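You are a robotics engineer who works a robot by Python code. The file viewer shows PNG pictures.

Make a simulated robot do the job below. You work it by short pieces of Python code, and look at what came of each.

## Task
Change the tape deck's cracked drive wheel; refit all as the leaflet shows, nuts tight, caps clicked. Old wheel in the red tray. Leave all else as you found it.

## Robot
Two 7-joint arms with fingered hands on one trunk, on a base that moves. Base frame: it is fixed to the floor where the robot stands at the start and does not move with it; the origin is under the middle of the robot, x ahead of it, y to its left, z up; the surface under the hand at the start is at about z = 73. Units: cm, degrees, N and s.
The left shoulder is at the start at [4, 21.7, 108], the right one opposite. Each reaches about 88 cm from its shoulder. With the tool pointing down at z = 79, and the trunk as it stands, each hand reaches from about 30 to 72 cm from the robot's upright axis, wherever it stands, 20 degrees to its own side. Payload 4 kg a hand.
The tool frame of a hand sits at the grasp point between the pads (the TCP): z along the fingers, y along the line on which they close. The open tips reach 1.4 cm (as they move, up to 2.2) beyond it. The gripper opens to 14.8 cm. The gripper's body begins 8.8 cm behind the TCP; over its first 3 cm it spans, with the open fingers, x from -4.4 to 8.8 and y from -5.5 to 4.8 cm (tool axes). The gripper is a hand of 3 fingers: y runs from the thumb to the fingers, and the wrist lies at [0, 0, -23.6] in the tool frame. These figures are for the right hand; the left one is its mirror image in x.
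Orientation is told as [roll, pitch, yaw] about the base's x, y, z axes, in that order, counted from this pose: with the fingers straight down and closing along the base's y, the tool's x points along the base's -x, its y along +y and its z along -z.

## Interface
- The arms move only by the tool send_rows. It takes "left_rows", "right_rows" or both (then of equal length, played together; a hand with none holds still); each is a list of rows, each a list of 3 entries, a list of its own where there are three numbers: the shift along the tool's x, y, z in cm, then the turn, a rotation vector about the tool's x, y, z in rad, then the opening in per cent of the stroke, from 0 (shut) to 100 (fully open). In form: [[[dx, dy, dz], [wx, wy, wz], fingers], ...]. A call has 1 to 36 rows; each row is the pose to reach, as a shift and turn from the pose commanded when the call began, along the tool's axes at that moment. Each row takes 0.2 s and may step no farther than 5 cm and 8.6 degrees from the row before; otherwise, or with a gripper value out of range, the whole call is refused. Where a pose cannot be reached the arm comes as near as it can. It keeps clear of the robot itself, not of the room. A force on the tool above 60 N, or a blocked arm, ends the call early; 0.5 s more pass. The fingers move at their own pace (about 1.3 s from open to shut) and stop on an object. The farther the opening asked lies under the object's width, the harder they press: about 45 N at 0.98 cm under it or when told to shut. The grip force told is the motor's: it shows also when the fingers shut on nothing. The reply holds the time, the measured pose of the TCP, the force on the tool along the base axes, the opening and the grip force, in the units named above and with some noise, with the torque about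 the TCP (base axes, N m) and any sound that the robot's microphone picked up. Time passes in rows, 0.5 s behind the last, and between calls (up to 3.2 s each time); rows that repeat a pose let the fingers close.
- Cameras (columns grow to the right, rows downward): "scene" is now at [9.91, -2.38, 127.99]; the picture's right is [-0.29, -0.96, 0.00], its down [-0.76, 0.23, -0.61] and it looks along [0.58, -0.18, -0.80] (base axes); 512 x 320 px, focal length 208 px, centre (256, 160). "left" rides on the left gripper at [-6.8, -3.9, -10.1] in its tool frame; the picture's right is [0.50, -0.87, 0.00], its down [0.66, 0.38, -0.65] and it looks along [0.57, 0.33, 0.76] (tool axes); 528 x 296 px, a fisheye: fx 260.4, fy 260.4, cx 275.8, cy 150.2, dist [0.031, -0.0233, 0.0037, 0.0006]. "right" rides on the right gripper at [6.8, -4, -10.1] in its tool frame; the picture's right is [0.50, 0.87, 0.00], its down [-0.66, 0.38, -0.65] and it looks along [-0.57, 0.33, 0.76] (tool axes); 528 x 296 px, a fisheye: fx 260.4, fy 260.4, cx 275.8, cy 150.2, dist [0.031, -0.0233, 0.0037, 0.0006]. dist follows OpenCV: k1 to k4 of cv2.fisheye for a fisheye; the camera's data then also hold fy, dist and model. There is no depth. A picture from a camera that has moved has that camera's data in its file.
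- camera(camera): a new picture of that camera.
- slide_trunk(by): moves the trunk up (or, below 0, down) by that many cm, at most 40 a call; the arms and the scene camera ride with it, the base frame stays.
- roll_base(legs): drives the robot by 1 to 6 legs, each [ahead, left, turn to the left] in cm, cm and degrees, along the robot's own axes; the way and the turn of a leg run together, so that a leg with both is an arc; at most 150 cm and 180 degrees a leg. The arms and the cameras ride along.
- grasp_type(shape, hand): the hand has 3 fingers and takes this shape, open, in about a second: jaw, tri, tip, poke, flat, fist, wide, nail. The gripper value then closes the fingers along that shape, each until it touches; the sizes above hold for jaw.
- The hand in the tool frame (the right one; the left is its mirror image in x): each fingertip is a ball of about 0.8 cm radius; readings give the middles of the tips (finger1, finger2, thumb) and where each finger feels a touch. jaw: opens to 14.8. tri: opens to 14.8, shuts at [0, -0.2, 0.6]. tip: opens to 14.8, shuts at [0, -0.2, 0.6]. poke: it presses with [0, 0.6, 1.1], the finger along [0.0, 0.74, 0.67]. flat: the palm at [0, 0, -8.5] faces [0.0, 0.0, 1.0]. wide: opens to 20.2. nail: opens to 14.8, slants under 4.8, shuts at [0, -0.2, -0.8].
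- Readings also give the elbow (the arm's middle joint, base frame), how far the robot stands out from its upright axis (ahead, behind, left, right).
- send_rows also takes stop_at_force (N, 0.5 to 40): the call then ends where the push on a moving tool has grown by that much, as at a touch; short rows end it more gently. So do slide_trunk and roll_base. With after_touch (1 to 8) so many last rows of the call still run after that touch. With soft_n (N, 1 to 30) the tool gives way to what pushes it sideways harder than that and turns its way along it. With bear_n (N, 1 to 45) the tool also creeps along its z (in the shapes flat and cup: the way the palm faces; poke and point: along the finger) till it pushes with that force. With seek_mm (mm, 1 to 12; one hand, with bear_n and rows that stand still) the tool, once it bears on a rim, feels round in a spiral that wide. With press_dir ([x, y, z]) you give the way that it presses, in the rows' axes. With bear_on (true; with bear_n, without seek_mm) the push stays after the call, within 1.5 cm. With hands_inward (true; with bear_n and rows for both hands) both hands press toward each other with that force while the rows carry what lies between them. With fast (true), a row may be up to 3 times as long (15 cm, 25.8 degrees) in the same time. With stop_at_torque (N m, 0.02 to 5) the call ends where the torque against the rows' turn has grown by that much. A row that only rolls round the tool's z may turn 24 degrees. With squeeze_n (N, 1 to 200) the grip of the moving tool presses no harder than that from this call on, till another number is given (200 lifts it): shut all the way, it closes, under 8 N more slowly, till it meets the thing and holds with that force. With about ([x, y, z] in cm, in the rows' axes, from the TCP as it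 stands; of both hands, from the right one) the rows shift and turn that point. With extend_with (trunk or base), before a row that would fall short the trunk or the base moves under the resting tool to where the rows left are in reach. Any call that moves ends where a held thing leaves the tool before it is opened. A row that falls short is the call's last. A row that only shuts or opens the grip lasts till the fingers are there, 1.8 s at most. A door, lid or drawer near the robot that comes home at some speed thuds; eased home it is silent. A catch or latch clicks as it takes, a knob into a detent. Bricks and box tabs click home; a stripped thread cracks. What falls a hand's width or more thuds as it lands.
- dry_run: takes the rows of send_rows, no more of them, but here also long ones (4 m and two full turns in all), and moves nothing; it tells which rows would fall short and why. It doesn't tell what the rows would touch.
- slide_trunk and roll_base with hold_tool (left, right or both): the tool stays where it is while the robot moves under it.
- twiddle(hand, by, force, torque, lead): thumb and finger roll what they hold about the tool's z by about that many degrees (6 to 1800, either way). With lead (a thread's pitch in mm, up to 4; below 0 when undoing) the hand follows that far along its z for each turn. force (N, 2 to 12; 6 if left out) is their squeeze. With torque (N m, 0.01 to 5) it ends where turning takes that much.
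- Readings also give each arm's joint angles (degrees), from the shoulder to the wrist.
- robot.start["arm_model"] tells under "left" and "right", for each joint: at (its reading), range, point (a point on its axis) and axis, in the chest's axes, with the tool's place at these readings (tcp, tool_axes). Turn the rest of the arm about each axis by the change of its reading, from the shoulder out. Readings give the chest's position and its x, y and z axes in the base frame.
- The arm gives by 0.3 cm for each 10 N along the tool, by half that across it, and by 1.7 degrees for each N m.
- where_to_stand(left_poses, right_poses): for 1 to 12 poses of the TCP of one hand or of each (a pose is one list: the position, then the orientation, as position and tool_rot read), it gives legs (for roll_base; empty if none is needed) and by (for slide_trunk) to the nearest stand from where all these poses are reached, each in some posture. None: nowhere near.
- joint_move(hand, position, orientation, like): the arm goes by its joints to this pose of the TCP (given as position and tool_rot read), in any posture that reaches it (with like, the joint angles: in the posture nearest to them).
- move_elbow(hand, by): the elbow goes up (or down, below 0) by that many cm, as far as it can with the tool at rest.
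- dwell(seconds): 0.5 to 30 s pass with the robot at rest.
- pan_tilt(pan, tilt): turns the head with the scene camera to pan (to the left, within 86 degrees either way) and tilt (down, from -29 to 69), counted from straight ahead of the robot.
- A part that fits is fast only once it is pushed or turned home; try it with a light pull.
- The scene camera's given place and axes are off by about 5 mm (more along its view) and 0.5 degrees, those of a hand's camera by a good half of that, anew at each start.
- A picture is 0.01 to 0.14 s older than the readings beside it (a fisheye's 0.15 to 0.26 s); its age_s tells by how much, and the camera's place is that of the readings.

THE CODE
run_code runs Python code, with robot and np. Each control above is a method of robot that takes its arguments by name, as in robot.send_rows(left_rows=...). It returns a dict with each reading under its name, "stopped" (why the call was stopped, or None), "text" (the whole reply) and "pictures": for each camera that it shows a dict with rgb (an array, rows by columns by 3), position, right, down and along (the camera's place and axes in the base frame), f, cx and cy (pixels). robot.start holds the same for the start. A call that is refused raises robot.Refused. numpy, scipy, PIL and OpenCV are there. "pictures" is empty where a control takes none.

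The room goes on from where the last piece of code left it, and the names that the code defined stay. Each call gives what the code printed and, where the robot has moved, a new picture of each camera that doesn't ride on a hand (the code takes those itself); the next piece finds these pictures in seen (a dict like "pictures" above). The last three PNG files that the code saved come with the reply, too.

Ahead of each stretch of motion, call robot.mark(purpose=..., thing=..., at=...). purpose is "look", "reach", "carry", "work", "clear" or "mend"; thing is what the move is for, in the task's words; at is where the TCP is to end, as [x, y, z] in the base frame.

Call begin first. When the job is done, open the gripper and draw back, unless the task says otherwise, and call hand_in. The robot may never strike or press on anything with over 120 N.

Request:
begin()

```text
The code runs in /workdir/runs/start0.
time_s: 0.0
left_position: [53.98, 10.17, 94.93]
left_tool_rot: [0.1, 0.1, 0.0]
left_wrist_force: [-0.2, 0.0, 0.9]
left_moment: [-0.01, -0.02, 0.02]
left_width: 14.79
left_gripper_force: 0.1
left_shape: jaw
left_fingertips: [[-7.1, 4.04, 0.61], [7.1, 4.09, 0.63], [0.01, -8.21, 0.62]]
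left_joint angles: [106.4, 22.9, -97.0, 84.7, -111.0, 110.7, -64.9]
left_elbow: [37.74, 32.78, 117.54]
right_position: [35.77, -27.88, 102.0]
right_tool_rot: [0.0, 0.0, -0.1]
right_wrist_force: [-0.1, 0.0, -0.2]
right_moment: [-0.04, 0.0, -0.02]
right_width: 14.79
right_gripper_force: 0.1
right_shape: jaw
right_fingertips: [[7.02, 4.13, 0.49], [-7.14, 4.1, 0.57], [-0.02, -8.21, 0.58]]
right_joint angles: [105.9, 58.1, -72.1, 123.8, -120.6, 143.0, 105.5]
right_elbow: [24.81, -50.78, 114.87]
trunk travel left (down, up): [-25.0, 25.6]
robot x, y, heading: [0.14, 0.2, -0.2]
stands out: [63.5, 27.6, 40.0, 58.3]
chest position: [0.41, -0.12, 107.9]
chest axes: [[1.0, 0.0, -0.0044], [0.0, 1.0, 0.001], [0.0044, -0.001, 1.0]]
head pan, tilt: [-17.0, 52.4]
at 0 s; pictures: scene
```

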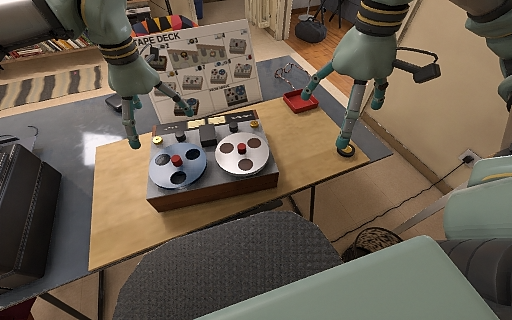

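```python
from PIL import Image
import numpy as np, cv2
print(robot.start.keys())
print(robot.start['arm_model'])
def save(p,name,scale=3,crop=None):
    im=Image.fromarray(np.asarray(p['rgb']).astype(np.uint8))
    if crop: im=im.crop(crop)
    im=im.resize((int(im.width*scale),int(im.height*scale)),Image.LANCZOS); im.save(name)
P={}
for c in ['scene','left','right']:
    r=robot.camera(camera=c)
    P[c]=r['pictures'][c]
    print({k:v for k,v in P[c].items() if k!='rgb'})
    save(P[c],c+'.png')
```

```text
dict_keys(['stopped', 'text', 'time_s', 'left_position', 'left_tool_rot', 'left_wrist_force', 'left_moment', 'left_width', 'left_gripper_force', 'left_shape', 'left_fingertips', 'left_joint angles', 'left_elbow', 'right_position', 'right_tool_rot', 'right_wrist_force', 'right_moment', 'right_width', 'right_gripper_force', 'right_shape', 'right_fingertips', 'right_joint angles', 'right_elbow', 'trunk travel left (down, up)', 'robot x, y, heading', 'stands out', 'chest position', 'chest axes', 'head pan, tilt', 'pictures', 'arm_model'])
{'left': {'at': [106.38, 22.88, -96.97, 84.68, -111.02, 110.69, -64.86], 'range': [[-66.0, 170.0], [-23.0, 147.0], [-147.0, 147.0], [2.0, 144.0], [-164.0, 164.0], [-164.0, 164.0], [-172.0, 172.0]], 'point': [[3.52, 14.75, 0.08], [3.52, 21.76, 0.08], [13.2, 26.02, 2.96], [36.98, 33.22, 9.68], [43.82, 26.87, 10.64], [52.97, 10.35, 11.01], [53.02, 10.34, 5.51]], 'axis': [[0.0, -1.0, 0.001], [-0.2863, 0.0009, 0.9582], [-0.8828, -0.3891, -0.2634], [0.2389, 0.1109, -0.9647], [-0.4847, 0.8745, -0.0195], [0.3635, 0.7846, 0.5022], [-0.0079, 0.0011, 1.0]], 'slides': [False, False, False, False, False, False, False], 'tcp': [53.16, 10.32, -12.55], 'tool_axes': [[-1.0, -0.0006, -0.0079], [-0.0006, 1.0, -0.0011], [0.0079, -0.0011, -1.0]]}, 'right':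 {'at': [105.89, 58.07, -72.07, 123.79, -120.62, 142.99, 105.52], 'range': [[-66.0, 170.0], [-23.0, 147.0], [-147.0, 147.0], [2.0, 144.0], [-164.0, 164.0], [-164.0, 164.0], [-172.0, 172.0]], 'point': [[3.52, -14.54, 0.11], [3.52, -21.55, 0.12], [9.09, -30.85, 1.74], [24.15, -51.03, 7.08], [29.16, -44.39, 11.43], [34.66, -27.57, 18.03], [34.7, -27.58, 12.53]], 'axis': [[0.0, -1.0, 0.001], [0.278, -0.0009, -0.9606], [0.508, -0.8485, 0.1478], [-0.5155, -0.162, 0.8414], [0.291, 0.8905, 0.3498], [-0.2277, 0.8337, -0.5031], [0.008, -0.0014, -1.0]], 'slides': [False, False, False, False, False, False, False], 'tcp': [34.85, -27.6, -5.53], 'tool_axes': [[-1.0, 0.0, -0.008], [0.0, 1.0, -0.0014], [0.008, -0.0014, -1.0]]}}
{'position': array([  9.91,  -2.38, 127.99]), 'right': array([-2.931e-01, -9.561e-01,  4.000e-04]), 'down': array([-0.7604,  0.2328, -0.6063]), 'along': array([ 0.5796, -0.178 , -0.7953]), 'f': 208.2, 'cx': 256.0, 'cy': 160.0, 'age_s': 0.037}
{'position': array([ 60.77,   6.13, 105.04]), 'right': array([-0.5004, -0.8658,  0.0019]), 'down': array([-0.6529,  0.3788,  0.656 ]), 'along': array([-0.5686,  0.3269, -0.7548]), 'f': 260.4, 'cx': 275.8, 'cy': 150.2, 'fy': 260.4, 'dist': array([ 0.031 , -0.0233,  0.0037,  0.0006]), 'model': 'fisheye', 'age_s': 0.216}
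{'position': array([ 29.  , -31.7 , 112.14]), 'right': array([-4.995e-01,  8.663e-01,  7.000e-04]), 'down': array([0.6567, 0.3782, 0.6525]), 'along': array([ 0.565 ,  0.3264, -0.7577]), 'f': 260.4, 'cx': 275.8, 'cy': 150.2, 'fy': 260.4, 'dist': array([ 0.031 , -0.0233,  0.0037,  0.0006]), 'model': 'fisheye', 'age_s': 0.204}
at 0 s; pictures: scene.png, left.png, right.png
```

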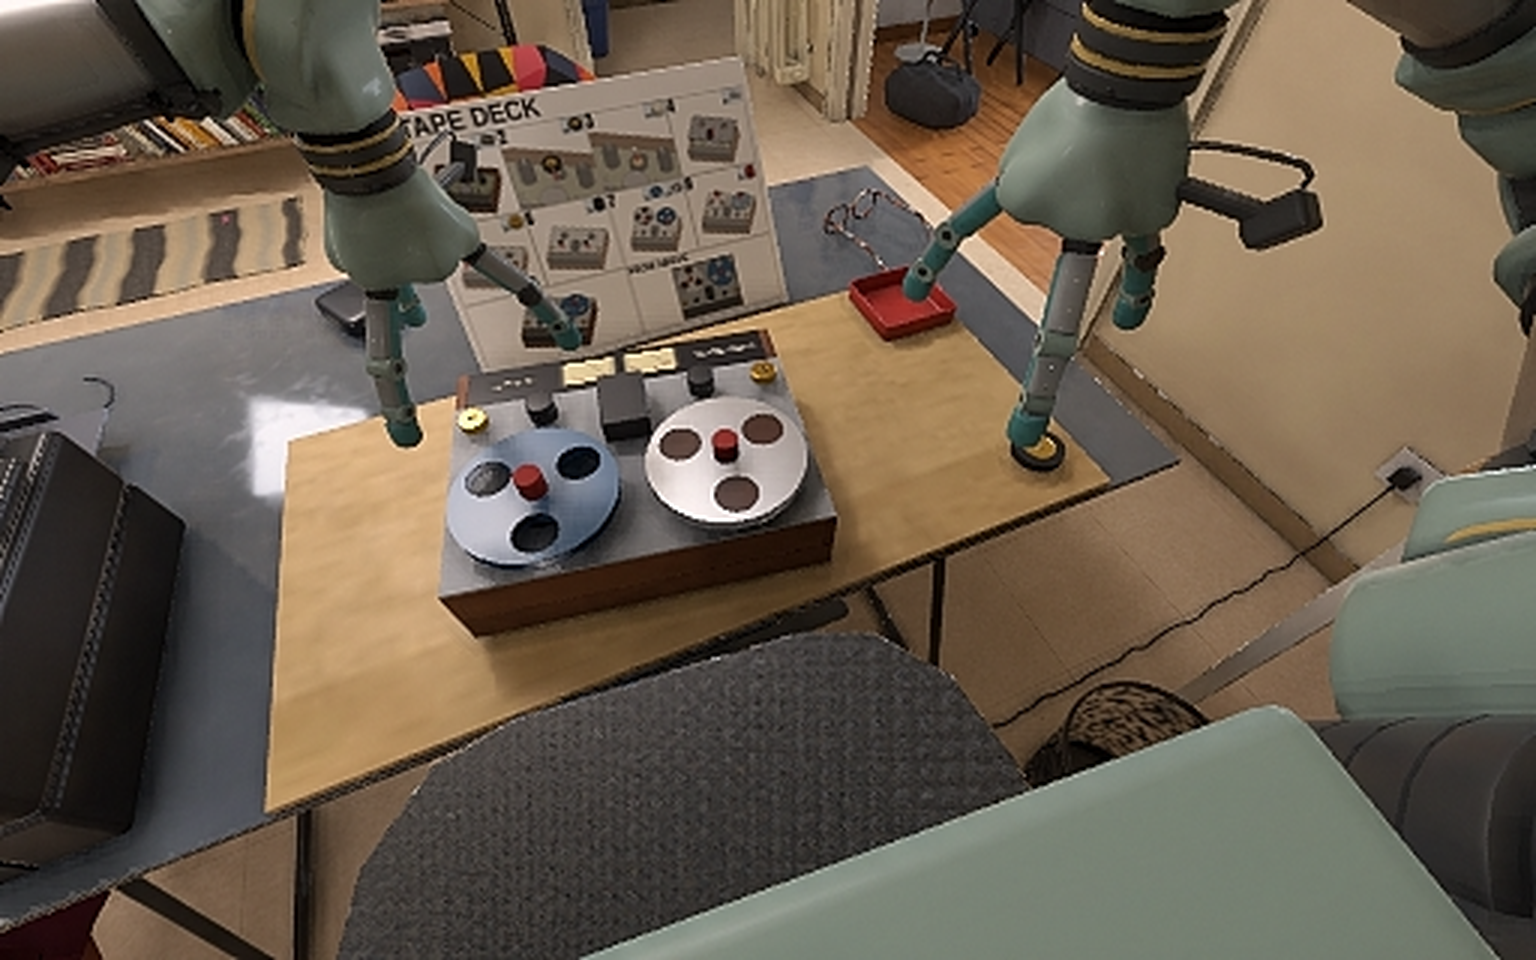

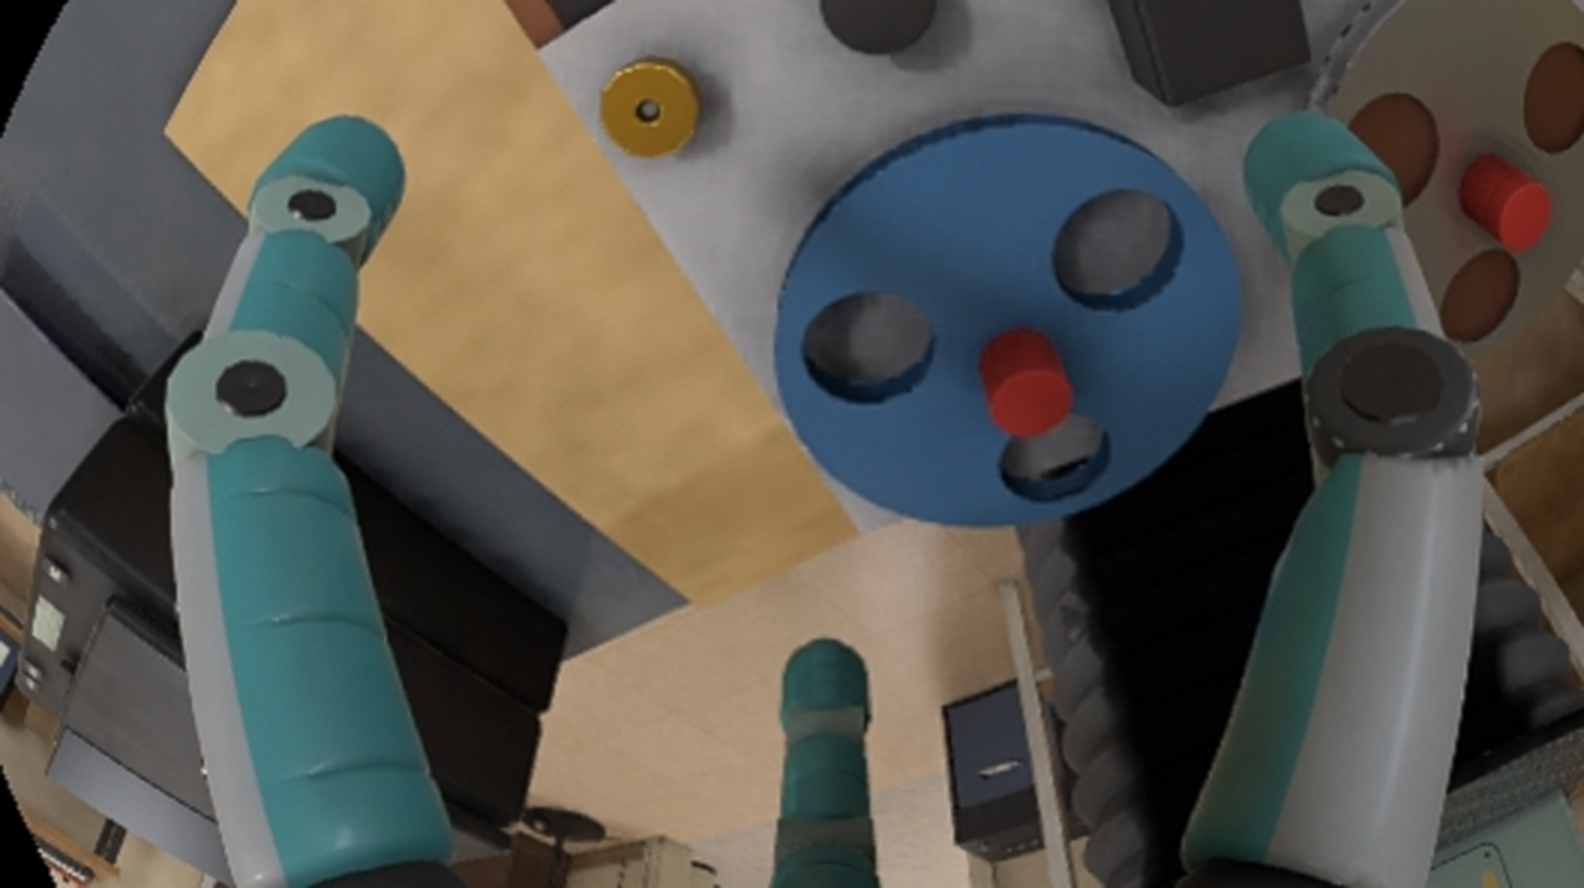

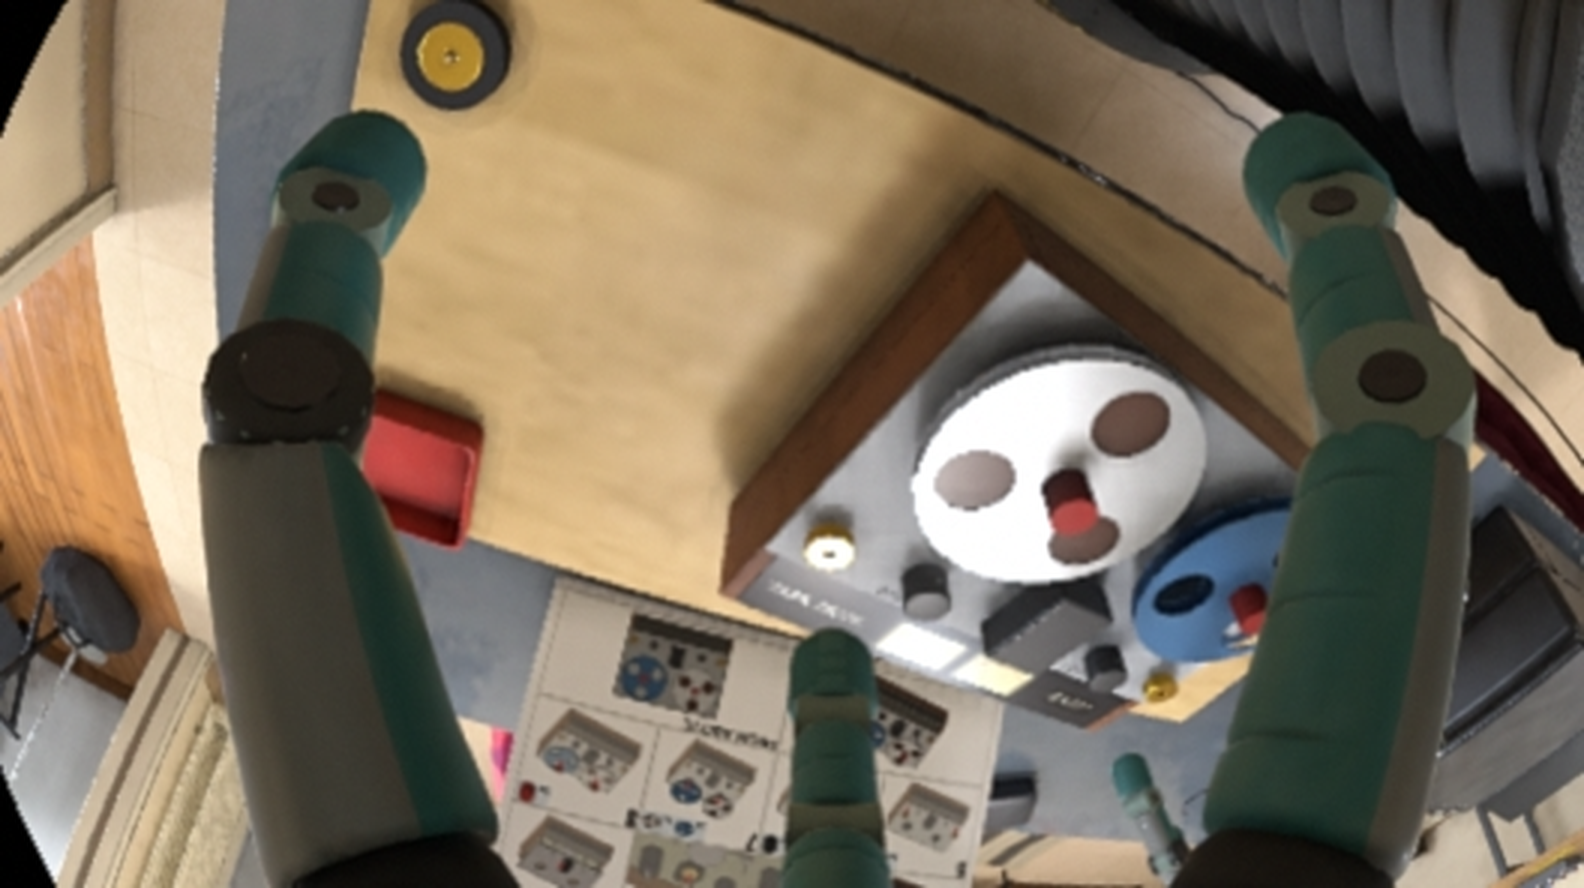

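```python
def shot(c,n=4):
    ps=[robot.camera(camera=c)['pictures'][c] for i in range(n)]
    p=dict(ps[-1]); p['rgb']=np.mean([np.asarray(q['rgb'],float) for q in ps],0).round().astype(np.uint8)
    return p
S0=shot('scene',8); R0=shot('right',6); L0=shot('left',6)
save(S0,'a.png',9,(125,10,275,130))
save(S0,'b.png',9,(135,100,295,220))
im=Image.fromarray(R0['rgb']).crop((160,180,340,296)).rotate(180).resize((180*8,116*8),Image.LANCZOS); im.save('c.png')
```

```text
at 0 s; pictures: a.png, b.png, c.png
```

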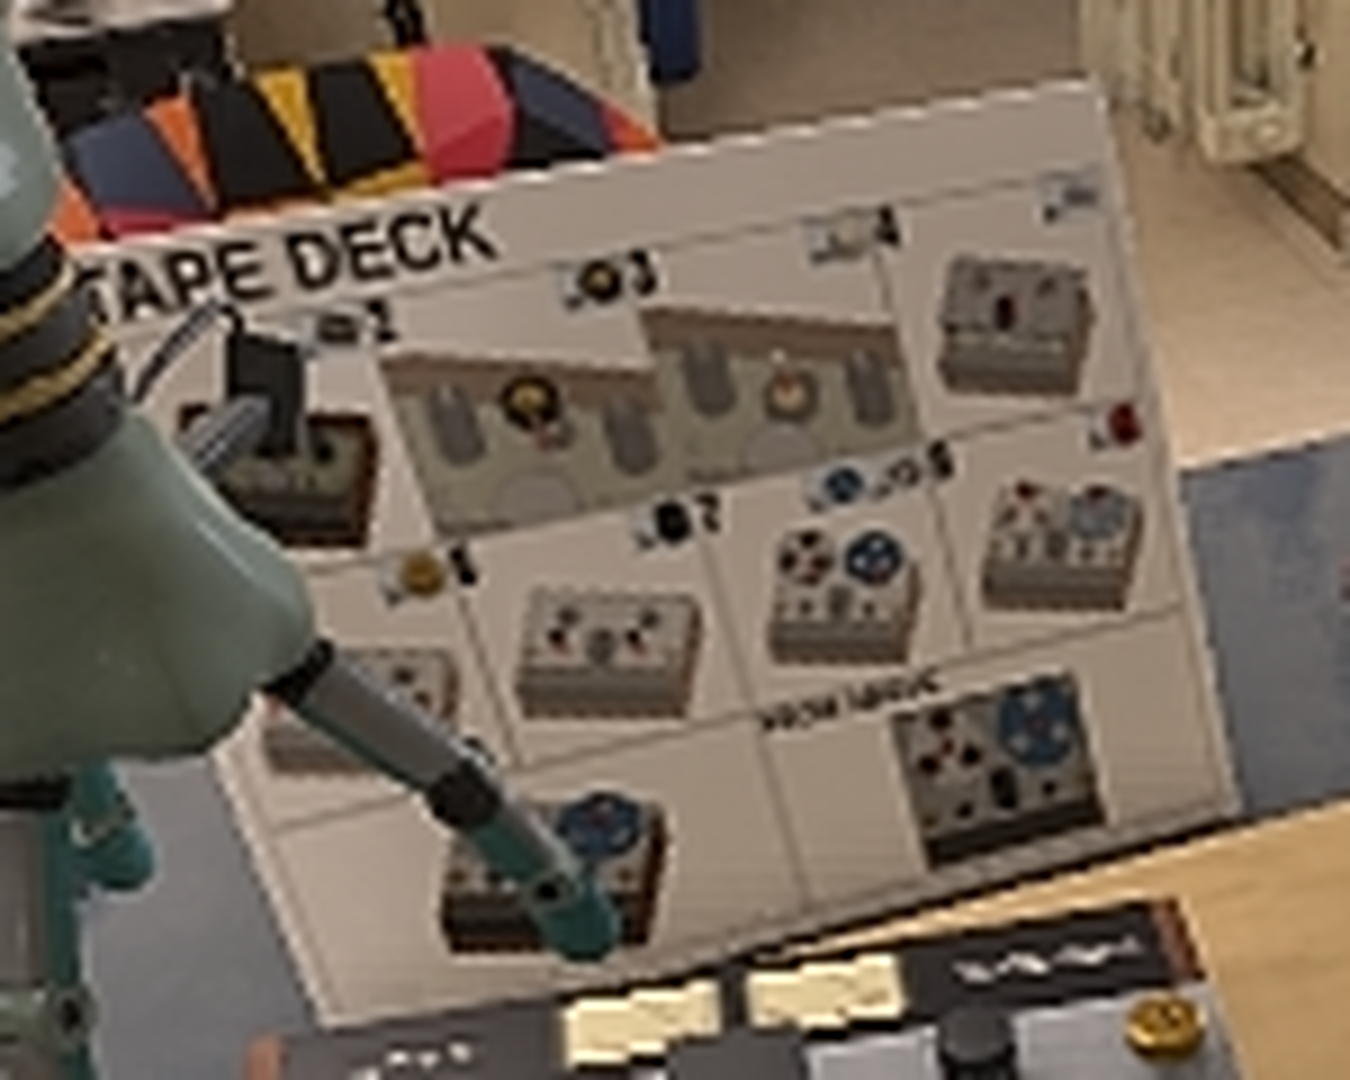

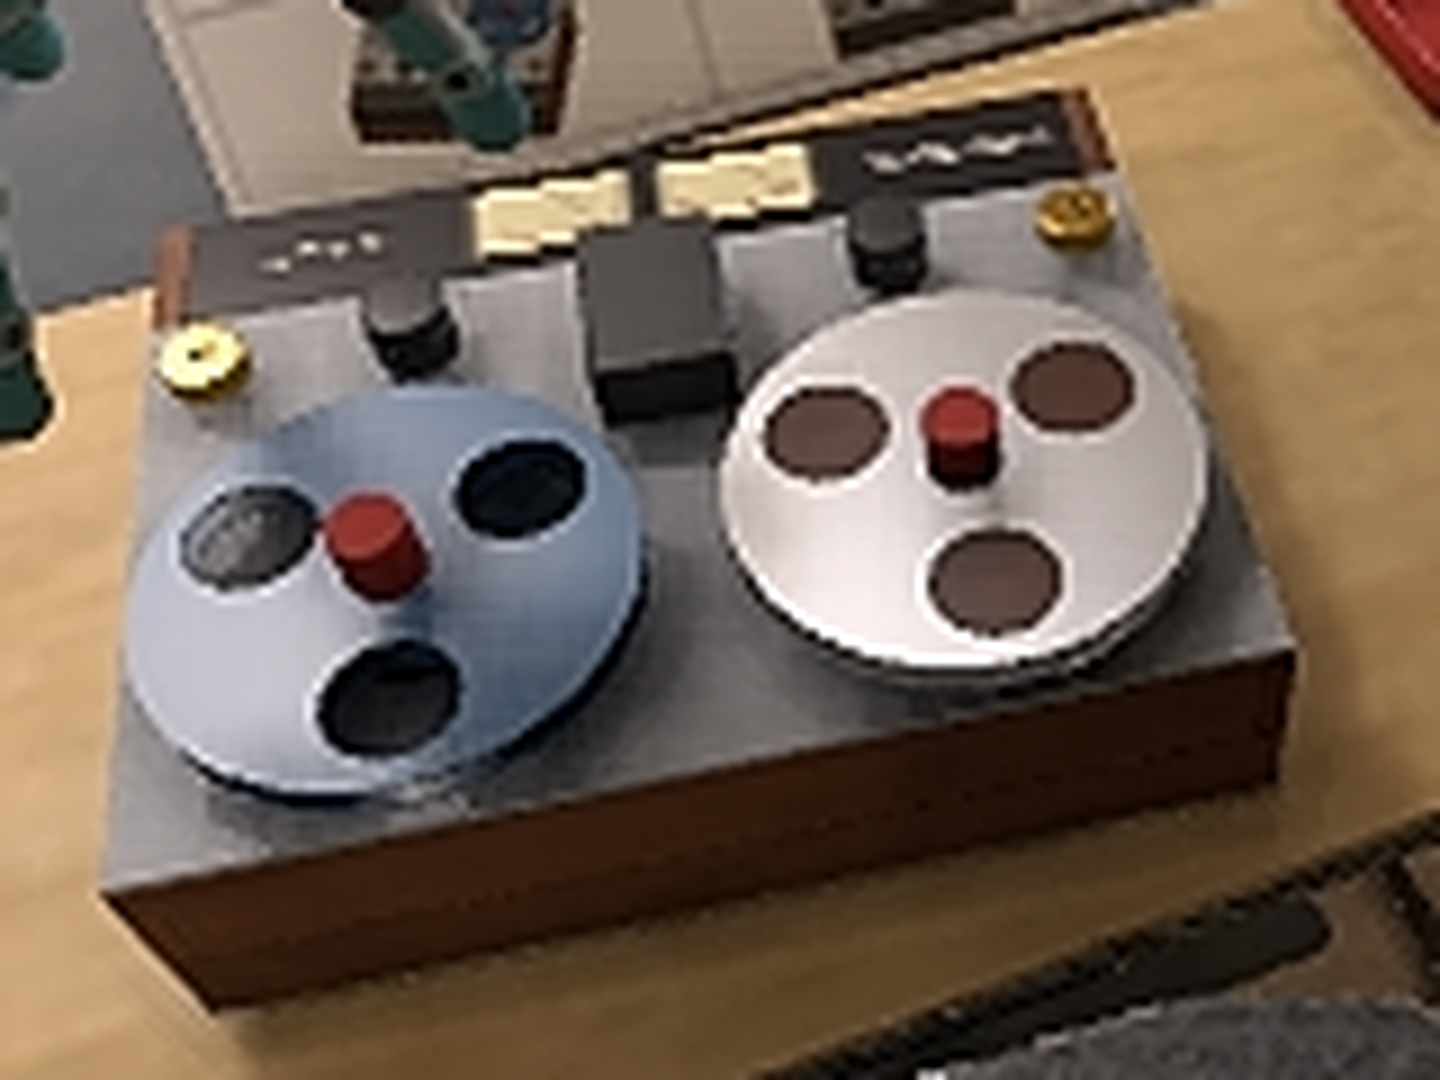

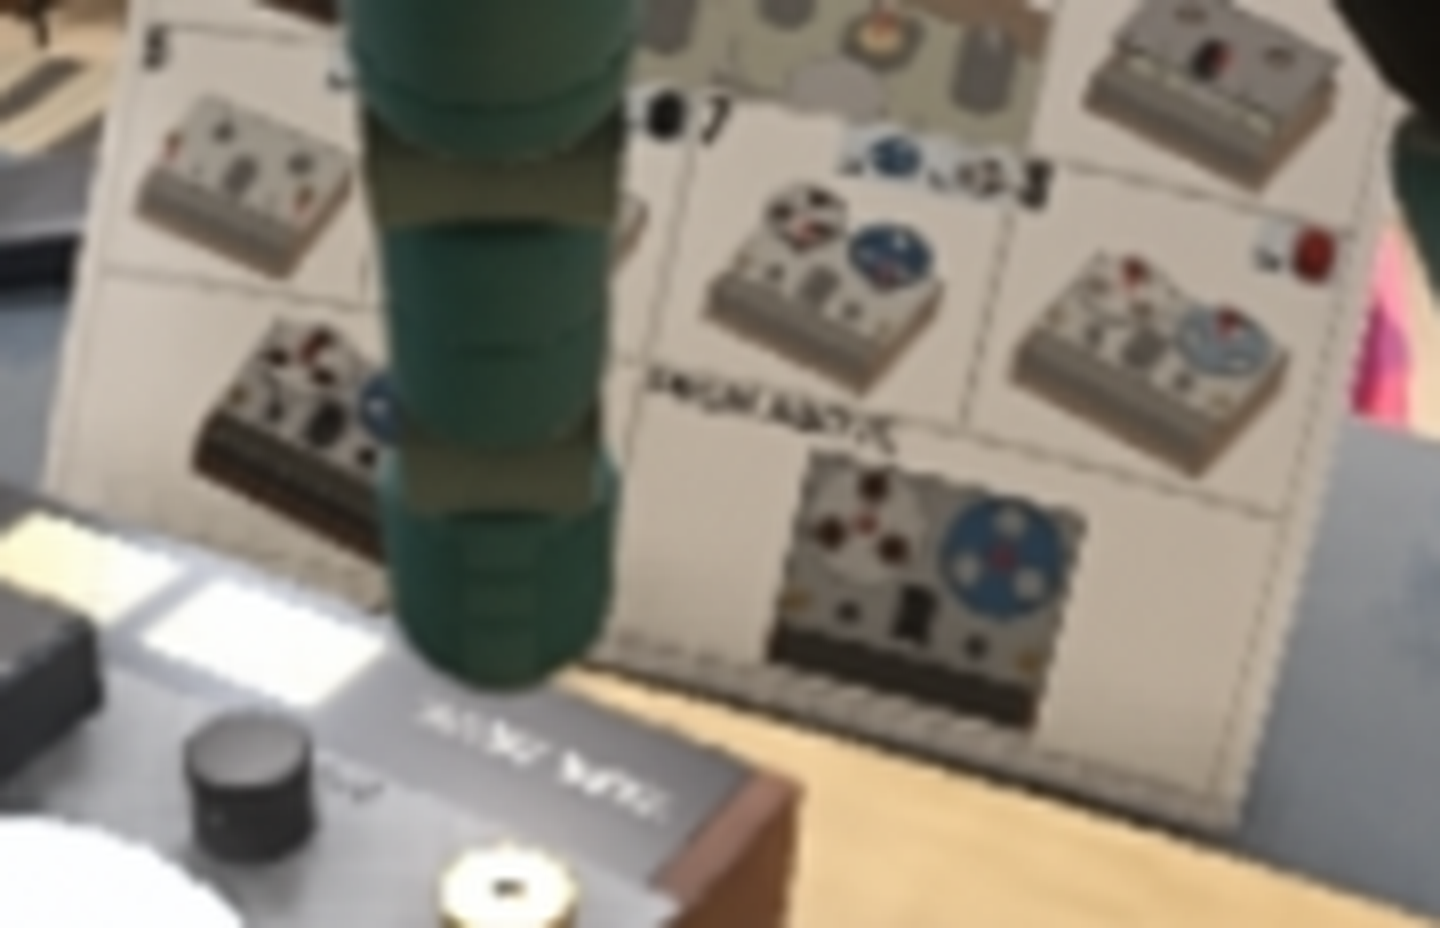

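```python
from scipy.spatial.transform import Rotation as Rot
def ray(p,u,v):
    if p.get('model')=='fisheye':
        x=(u-p['cx'])/p['f']; y=(v-p['cy'])/p['fy']; td=np.hypot(x,y); k=p['dist']; t=td
        for i in range(20):
            f=t*(1+k[0]*t**2+k[1]*t**4+k[2]*t**6+k[3]*t**8)-td
            df=1+3*k[0]*t**2+5*k[1]*t**4+7*k[2]*t**6+9*k[3]*t**8; t-=f/df
        s=np.sin(t)/max(td,1e-9); d=np.array([x*s,y*s,np.cos(t)])
    else:
        d=np.array([(u-p['cx'])/p['f'],(v-p['cy'])/p['f'],1.])
    d=d[0]*np.array(p['right'])+d[1]*np.array(p['down'])+d[2]*np.array(p['along'])
    return np.array(p['position'],float),d/np.linalg.norm(d)
def proj(p,X):
    X=np.atleast_2d(np.asarray(X,float))-np.array(p['position'])
    x=X@np.array(p['right']);y=X@np.array(p['down']);z=X@np.array(p['along'])
    if p.get('model')=='fisheye':
        r=np.hypot(x,y);t=np.arctan2(r,z);k=p['dist'];td=t*(1+k[0]*t**2+k[1]*t**4+k[2]*t**6+k[3]*t**8)
        return np.stack([p['cx']+p['f']*td*x/np.maximum(r,1e-9),p['cy']+p['fy']*td*y/np.maximum(r,1e-9)],-1)
    return np.stack([p['cx']+p['f']*x/z,p['cy']+p['f']*y/z],-1)
def onz(p,u,v,z):
    o,d=ray(p,u,v); return o+d*(z-o[2])/d[2]
def tri(*obs):
    A=np.zeros((3,3));b=np.zeros(3);rs=[ray(*o) for o in obs]
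    for o,d in rs:
        M=np.eye(3)-np.outer(d,d);A+=M;b+=M@o
    X=np.linalg.solve(A,b)
    return X.round(2),[round(float(np.linalg.norm(np.cross(X-o,d))),2) for o,d in rs]
def px(u,v,s=3,o=(0,0)): return ((u/s+o[0]-0.5),(v/s+o[1]-0.5))
B=lambda u,v:(S0,)+px(u,v,9,(135,100))
Ls=lambda u,v:(L0,)+px(u,v)
Rs=lambda u,v:(R0,)+px(u,v)
Ss=lambda u,v:(S0,)+px(u,v)
print('capL',tri(B(372,528),Ls(1029,402)))
print('capR',tri(B(960,415),Ls(1520,218),Rs(1073,515)))
print('nutL',tri(B(202,357),Ls(649,109),Rs(1160,690)))
print('nutR',tri(B(1076,207),Rs(829,551)))
print('knobL',tri(B(403,305),Rs(1107,677)))
print('knobR',tri(B(886,225),Rs(927,600)))
print('corner near R',tri(B(1297,648),Rs(1030,258)))
print('corner near L',tri(B(102,892),Ls(863,533)))
print('corner near R bottom',tri(B(1275,782),Rs(997,188)))
print('wheel',tri(Ss(1040,447),Rs(450,56)))
print('mat corner nearL',tri(Ss(266,812),Ls(695,606)))
print('mat corner farL',tri(Ss(289,441),Ls(165,131)))
for n,uv in dict(matNR=(1110,484),trayc=(902,308),leafBL=(484,372),leafBR=(789,302),deckNLb=(477,636),deckNRb=(831,560)).items(): print(n,onz(*Ss(*uv),73).round(1))
```

```text
capL (array([46.07,  7.59, 87.14]), [0.24, 0.24])
capR (array([45.12, -9.31, 87.46]), [0.16, 0.17, 0.03])
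nutL (array([58.07, 13.19, 83.64]), [0.26, 0.2, 0.07])
nutR (array([ 56.23, -15.97,  83.81]), [0.0, 0.0])
knobL (array([57.37,  6.36, 84.67]), [0.07, 0.07])
knobR (array([56.47, -9.4 , 84.51]), [0.03, 0.03])
corner near R (array([ 37.37, -17.06,  82.82]), [0.1, 0.1])
corner near L (array([39.55, 16.42, 82.8 ]), [0.31, 0.31])
corner near R bottom (array([ 37.34, -17.07,  75.05]), [0.17, 0.17])
wheel (array([ 43.96, -44.45,  75.15]), [0.28, 0.28])
mat corner nearL (array([30.25, 33.18, 73.71]), [0.64, 0.64])
mat corner farL (array([72.2 , 37.42, 73.37]), [0.54, 0.54])
matNR [ 38.6 -50.5  73. ]
trayc [ 73.8 -41.5  73. ]
leafBL [77.5 15.  73. ]
leafBR [ 79.8 -26.7  73. ]
deckNLb [40.7 16.7 73. ]
deckNRb [ 38.6 -17.7  73. ]
at 0 s; pictures: none, as the robot has not moved
```

```python
from PIL import ImageDraw
def topview(p,z,xr,yr,s=20,grid=5):
    xs=np.arange(xr[1],xr[0],-1/s); ys=np.arange(yr[1],yr[0],-1/s)
    X,Y=np.meshgrid(xs,ys,indexing='ij')
    uv=proj(p,np.stack([X.ravel(),Y.ravel(),np.full(X.size,z)],-1)).reshape(X.shape+(2,)).astype(np.float32)
    im=cv2.remap(np.asarray(p['rgb']),uv[...,0],uv[...,1],cv2.INTER_CUBIC)
    im=Image.fromarray(im); d=ImageDraw.Draw(im,'RGBA')
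    if grid:
        for x in np.arange(np.ceil(xr[0]/grid)*grid,xr[1],grid):
            d.line([(0,(xr[1]-x)*s),(im.width,(xr[1]-x)*s)],fill=(0,255,0,90)); d.text((2,(xr[1]-x)*s),'%g'%x,fill=(255,255,0,255))
        for y in np.arange(np.ceil(yr[0]/grid)*grid,yr[1],grid):
            d.line([((yr[1]-y)*s,0),((yr[1]-y)*s,im.height)],fill=(0,255,0,90)); d.text(((yr[1]-y)*s+2,2),'%g'%y,fill=(255,255,0,255))
    return im
topview(S0,73.8,(25,90),(-60,60),13).save('a.png')
topview(S0,84.8,(33,68),(-22,22),30).save('b.png')
a=topview(L0,84.8,(33,68),(-5,22),27); b=topview(R0,84.8,(33,68),(-22,5),27)
im=Image.new('RGB',(a.width+b.width,a.height)); im.paste(a,(0,0)); im.paste(b,(a.width,0)); im.save('c.png')
```

```text
at 0 s; pictures: a.png, b.png, c.png
```

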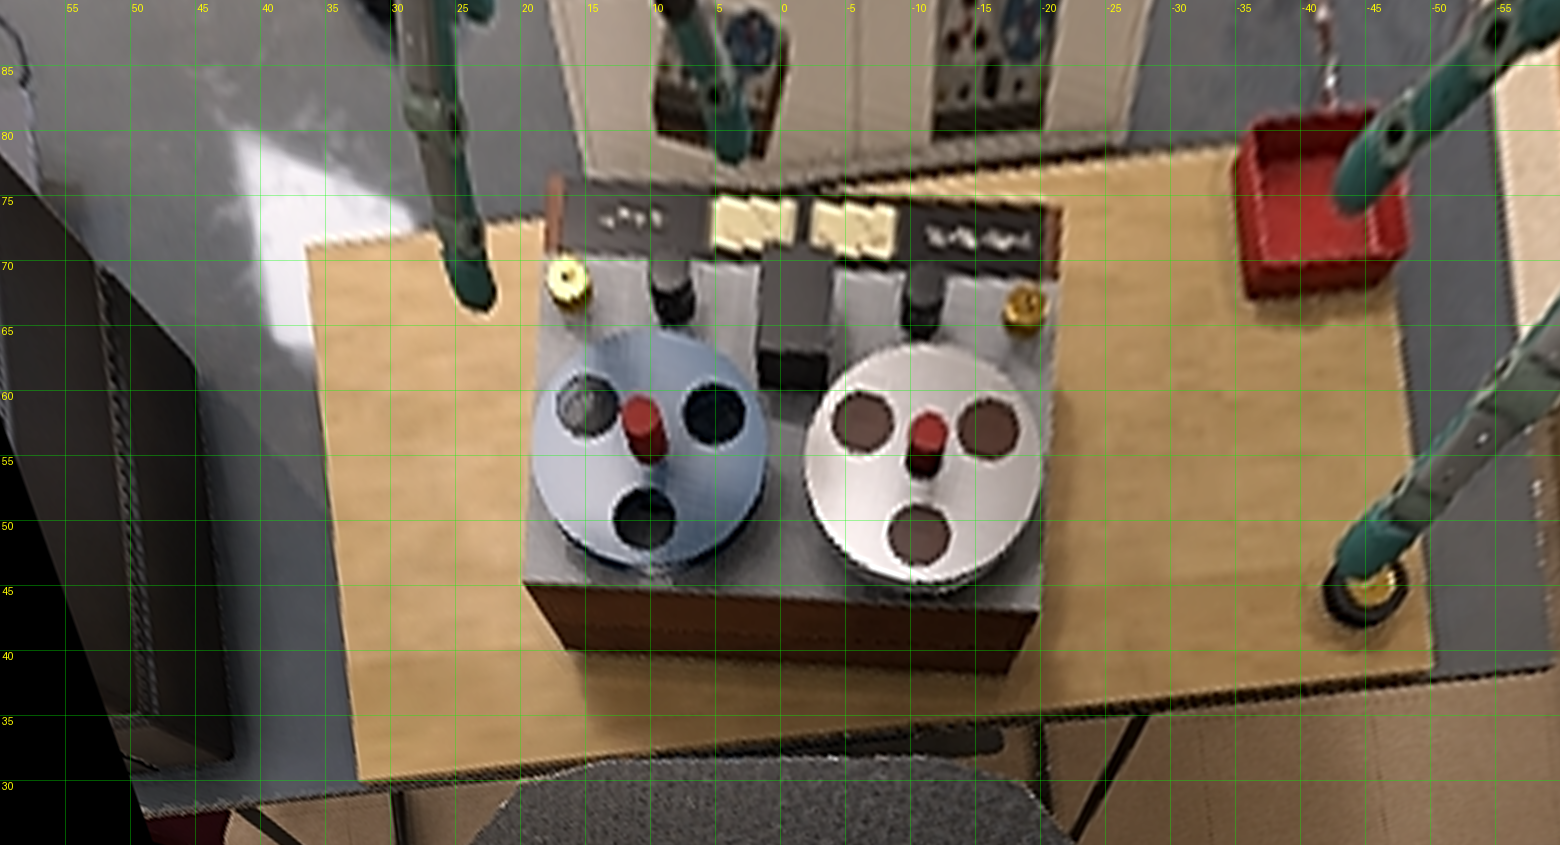

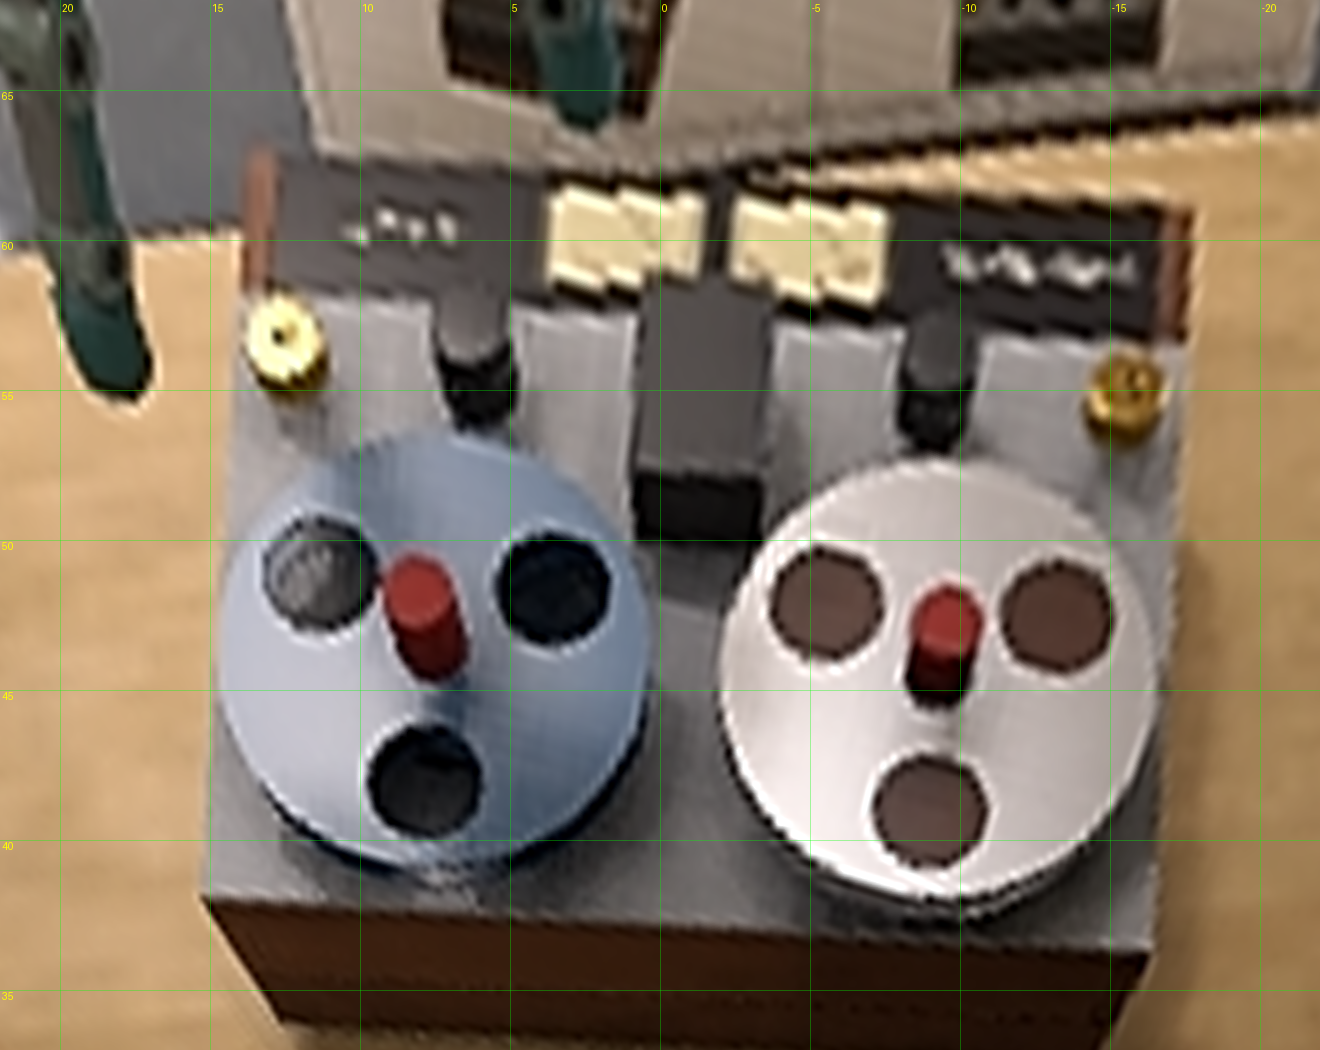

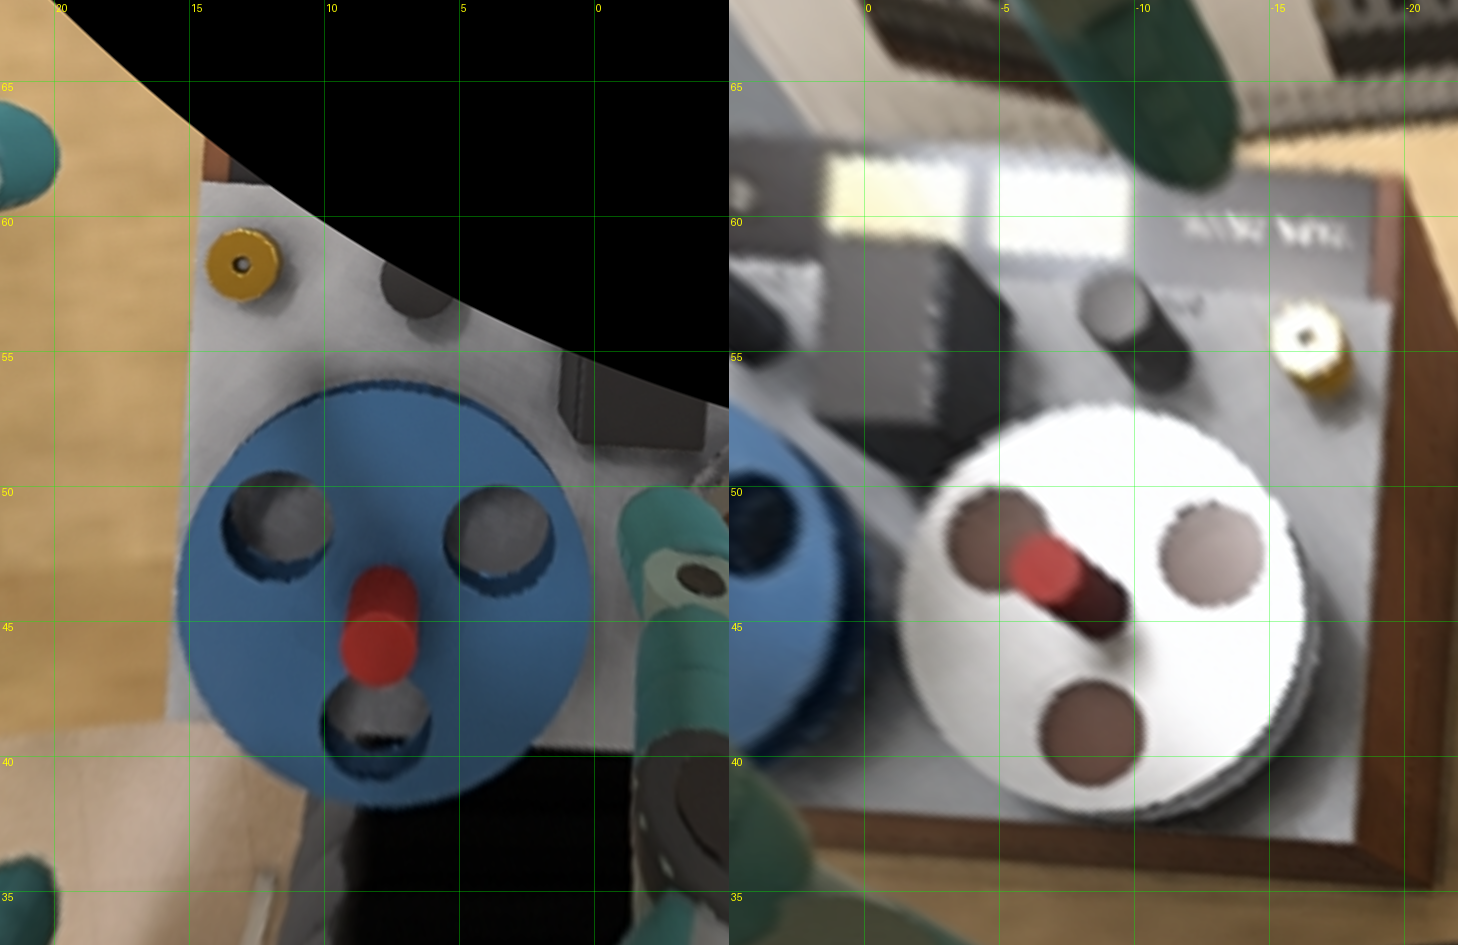

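```python
R00=Rot.from_matrix(np.diag([-1.,1,-1]))
def RR(r):
    if isinstance(r,Rot): return r
    if np.isscalar(r): r=[0,0,r]
    return Rot.from_euler('xyz',r,degrees=True)*R00
def rpy(R): return (R*R00.inv()).as_euler('xyz',degrees=True)
ST={'last':robot.start}
OPEN={'left':100.,'right':100.}
STROKE={'left':14.8,'right':14.8}
def upd(r): ST['last']=r; return r
def read(n=3):
    rs=[robot.camera(camera='scene') for i in range(n)]
    return rs
def pose(h,r=None):
    r=r or ST['last']; return np.array(r[h+'_position'],float),RR(r[h+'_tool_rot'])
def tips(h,r=None):
    r=r or ST['last']; p,R=pose(h,r); return p+R.apply(np.array(r[h+'_fingertips']))
def circ(T):
    T=np.array(T)[:,:2]; A=np.c_[2*T,np.ones(3)]; s=np.linalg.solve(A,(T**2).sum(1)); return s[:2],np.sqrt(s[2]+s[0]**2+s[1]**2)
def show(r=None,hs=('left','right')):
    r=r or ST['last']
    print('t',r.get('time_s'),'stopped:',r.get('stopped'))
    for h in hs:
        print(' ',h,r[h+'_position'],r[h+'_tool_rot'],'F',r[h+'_wrist_force'],'M',r[h+'_moment'],'w',r[h+'_width'],'g',r[h+'_gripper_force'],'tips',r[h+'_fingertips'])
    known=('time_s','left_position','left_tool_rot','left_wrist_force','left_moment','left_width','left_gripper_force','left_shape','left_fingertips','left_joint','left_elbow','right_position','right_tool_rot','right_wrist_force','right_moment','right_width','right_gripper_force','right_shape','right_fingertips','right_joint','right_elbow','trunk travel','robot x','stands out','chest','head pan')
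    for l in r['text'].split('\n'):
        if l.strip() and not l.startswith(known): print('  |',l)
def path(h,wps,v=4.0,w=7.5,blend=4.0):
    """wps: list of (pos, rot or None, opening cm or None[, speed cm/row]); returns a function of s in [0,1] and its length in rows"""
    p,R=pose(h); o=OPEN[h]; K=[(p,R,o)]; T=[0.]; 
    for wp in wps:
        q=np.array(wp[0],float) if wp[0] is not None else K[-1][0]
        Q=RR(wp[1]) if len(wp)>1 and wp[1] is not None else K[-1][1]
        oo=min(100,100*wp[2]/STROKE[h]) if len(wp)>2 and wp[2] is not None else K[-1][2]
        vv=wp[3] if len(wp)>3 else v
        t=max(np.linalg.norm(q-K[-1][0])/vv,np.degrees((K[-1][1].inv()*Q).magnitude())/w,abs(oo-K[-1][2])/15,1e-3)
        K.append((q,Q,oo)); T.append(T[-1]+t)
    rv=[np.zeros(3)]
    for k in K[1:]:
        x=(R.inv()*k[1]).as_rotvec(); rv.append(x)
    V=np.array([np.r_[R.inv().apply(k[0]-p),x,k[2]] for k,x in zip(K,rv)]); T=np.array(T)
    def lin(t): return np.array([np.interp(t,T,V[:,j]) for j in range(7)])
    bl=[]
    for i in range(1,len(T)-1):
        d0=np.linalg.norm(V[i,:3]-V[i-1,:3]); d1=np.linalg.norm(V[i+1,:3]-V[i,:3])
        a=(T[i]-T[i-1])*min(0.45,blend/max(d0,1e-6)); b=(T[i+1]-T[i])*min(0.45,blend/max(d1,1e-6))
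        bl.append((T[i]-a,T[i],T[i]+b,i))
    def f(s):
        t=s*T[-1]
        for t0,t1,t2,i in bl:
            if t0<t<t2:
                a=t0-2*t1+t2;b=2*(t1-t0);c=t0-t
                u=-c/b if abs(a)<1e-9 else (-b+np.sqrt(b*b-4*a*c))/(2*a)
                return (1-u)**2*lin(t0)+2*u*(1-u)*V[i]+u*u*lin(t2)
        return lin(t)
    return f,T[-1]
def mkrows(left=None,right=None,ease=1.5,hold=0,**kw):
    fs={h:path(h,w,**kw) for h,w in (('left',left),('right',right)) if w}
    L=max(x[1] for x in fs.values()); n=max(1,int(np.ceil(L+ease)))
    for tries in range(12):
        e=min(ease,n/2); tt=np.arange(1,n+1,dtype=float)
        if e>0:
            S=np.where(tt<e,tt**2/(2*e),np.where(tt>n-e,(n-e)-(n-tt)**2/(2*e),tt-e/2))/(n-e)
        else: S=tt/n
        out={};ok=True
        for h,(f,_) in fs.items():
            X=np.array([f(s) for s in S]); Y=np.vstack([np.zeros(7),X])
            if np.linalg.norm(np.diff(Y[:,:3],axis=0),axis=1).max()>4.9: ok=False
            rr=Rot.from_rotvec(Y[:,3:6])
            if np.degrees((rr[:-1].inv()*rr[1:]).magnitude()).max()>8.5: ok=False
            rows=[[x[:3].round(3).tolist(),x[3:6].round(5).tolist(),float(np.clip(round(x[6],2),0,100))] for x in X]
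            out[h+'_rows']=rows+[rows[-1]]*hold
        if ok: break
        n+=1
    return out
def go(left=None,right=None,v=4.0,w=7.5,blend=4.0,ease=1.5,hold=0,dry=False,quiet=False,**kw):
    rows=mkrows(left,right,ease=ease,hold=hold,v=v,w=w,blend=blend)
    if dry:
        r=robot.dry_run(**rows); print(len(list(rows.values())[0]),'rows;',r['text'][:600]); return r
    r=upd(robot.send_rows(**rows,**kw))
    for h in ('left','right'):
        if h+'_rows' in rows: OPEN[h]=rows[h+'_rows'][-1][2]
    if not quiet: show(r,[h for h in ('left','right') if h+'_rows' in rows])
    return r
C=lambda u,v:(R0,340-u/8-0.5,296-v/8-0.5)
A_=lambda u,v:(S0,)+px(u,v,9,(125,10))
pts={'BR':(A_(1240,808),C(1238,832)),'cap8':(A_(1125,425),C(1312,255)),'blue7':(A_(843,487),C(897,157)),'knob6':(A_(672,520),C(665,117)),'blueFA':(A_(1037,720),C(1003,557)),'st3':(A_(790,395),C(878,35))}
for k,v in pts.items(): print(k,tri(*v))
r=robot.camera(camera='scene'); print(r['text'])
```

```text
BR (array([ 81.74, -27.26,  72.05]), [0.09, 0.09])
cap8 (array([ 89.26, -24.08,  87.71]), [0.32, 0.32])
blue7 (array([ 87.69, -11.29,  87.74]), [0.36, 0.36])
knob6 (array([86.51, -4.01, 87.93]), [0.23, 0.23])
blueFA (array([ 83.06, -17.87,  77.94]), [0.11, 0.11])
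st3 (array([88.96, -9.85, 91.15]), [0.34, 0.34])
taken
at 0 s; pictures: none, as the robot has not moved
```

```python
Rlook=Rot.from_euler('z',8,degrees=True)*Rot.from_euler('y',-33,degrees=True)*Rot.from_euler('z',-30,degrees=True)*R00
print(rpy(Rlook))
kw=dict(left=[([46.1,7.6,93],65,5.5)],right=[([60,-14,101],Rlook,None)])
r=go(**kw,dry=True)
print(r.keys())
```

```text
[ 17.9888104  -28.14283515 -26.54396208]
11 rows; every row is in reach
left fingertips at the last pose, as now bent (base frame): [[45.3, 15.8, 92.4], [39.3, 3.0, 92.4], [53.4, 4.2, 92.5]]
right fingertips at the last pose, as now bent (base frame): [[55.8, -7.2, 98.4], [67.0, -12.8, 105.1], [57.8, -21.2, 98.4]]
dict_keys(['stopped', 'text', 'every row is in reach', 'left fingertips at the last pose, as now bent (base frame)', 'right fingertips at the last pose, as now bent (base frame)', 'pictures'])
at 0 s; pictures: scene
```

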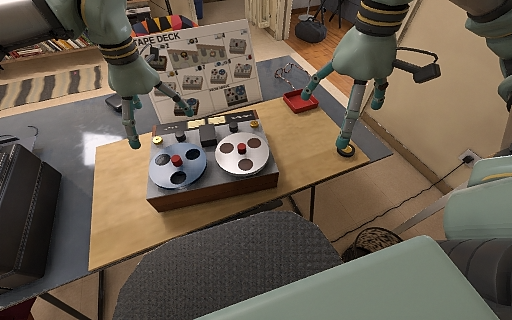

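```python
robot.mark(purpose='look',thing='leaflet',at=[60,-14,101])
r=go(**kw)
print(r['text'])
R1=shot('right',6);L1=shot('left',6);S1=shot('scene',6)
im=Image.fromarray(R1['rgb']).rotate(180).crop((90,20,410,296)); im.resize((im.width*5,im.height*5),Image.LANCZOS).save('a.png')
save(L1,'b.png');save(S1,'c.png',5,(100,0,400,230))
```

```text
t 3.6 stopped: None
  left [46.04, 7.62, 93.03] [-0.1, -0.1, 64.9] F [-0.2, 0.1, -0.2] M [-0.05, -0.02, -0.01] w 5.52 g 0.0 tips [[-3.06, 1.85, 0.63], [2.98, 1.77, 0.65], [-0.01, -3.48, 0.61]]
  right [59.9, -13.81, 101.17] [18.1, -28.0, -26.6] F [0.2, -1.2, 0.3] M [0.01, 0.01, -0.02] w 14.79 g 0.1 tips [[7.02, 4.13, 0.49], [-7.14, 4.1, 0.57], [-0.02, -8.21, 0.58]]
  | left joints allow a turn about the tool's z of: [190.0, -180.0]
  | right joints allow a turn about the tool's z of: [40.0, -340.0]
time_s: 3.6
left_position: [46.04, 7.62, 93.03]
left_tool_rot: [-0.1, -0.1, 64.9]
left_wrist_force: [-0.2, 0.1, -0.2]
left_moment: [-0.05, -0.02, -0.01]
left_width: 5.52
left_gripper_force: 0.0
left_shape: jaw
left_fingertips: [[-3.06, 1.85, 0.63], [2.98, 1.77, 0.65], [-0.01, -3.48, 0.61]]
left_joint angles: [100.2, 25.1, -86.8, 104.6, -118.6, 116.6, 16.1]
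left_elbow: [37.69, 34.48, 113.87]
right_position: [59.9, -13.81, 101.17]
right_tool_rot: [18.1, -28.0, -26.6]
right_wrist_force: [0.2, -1.2, 0.3]
right_moment: [0.01, 0.01, -0.02]
right_width: 14.79
right_gripper_force: 0.1
right_shape: jaw
right_fingertips: [[7.02, 4.13, 0.49], [-7.14, 4.1, 0.57], [-0.02, -8.21, 0.58]]
right_joint angles: [93.7, 33.2, -69.5, 103.3, -149.5, 116.1, 138.8]
right_elbow: [35.9, -39.52, 110.73]
left joints allow a turn about the tool's z of: [190.0, -180.0]
right joints allow a turn about the tool's z of: [40.0, -340.0]
trunk travel left (down, up): [-25.0, 25.6]
robot x, y, heading: [0.14, 0.2, -0.2]
stands out: [68.2, 27.6, 40.3, 46.6]
chest position: [0.44, -0.05, 107.56]
chest axes: [[1.0, 0.0, -0.0049], [0.0, 1.0, 0.0003], [0.0049, -0.0003, 1.0]]
head pan, tilt: [-17.0, 52.4]
at 4 s; pictures: scene, a.png, b.png, c.png
```

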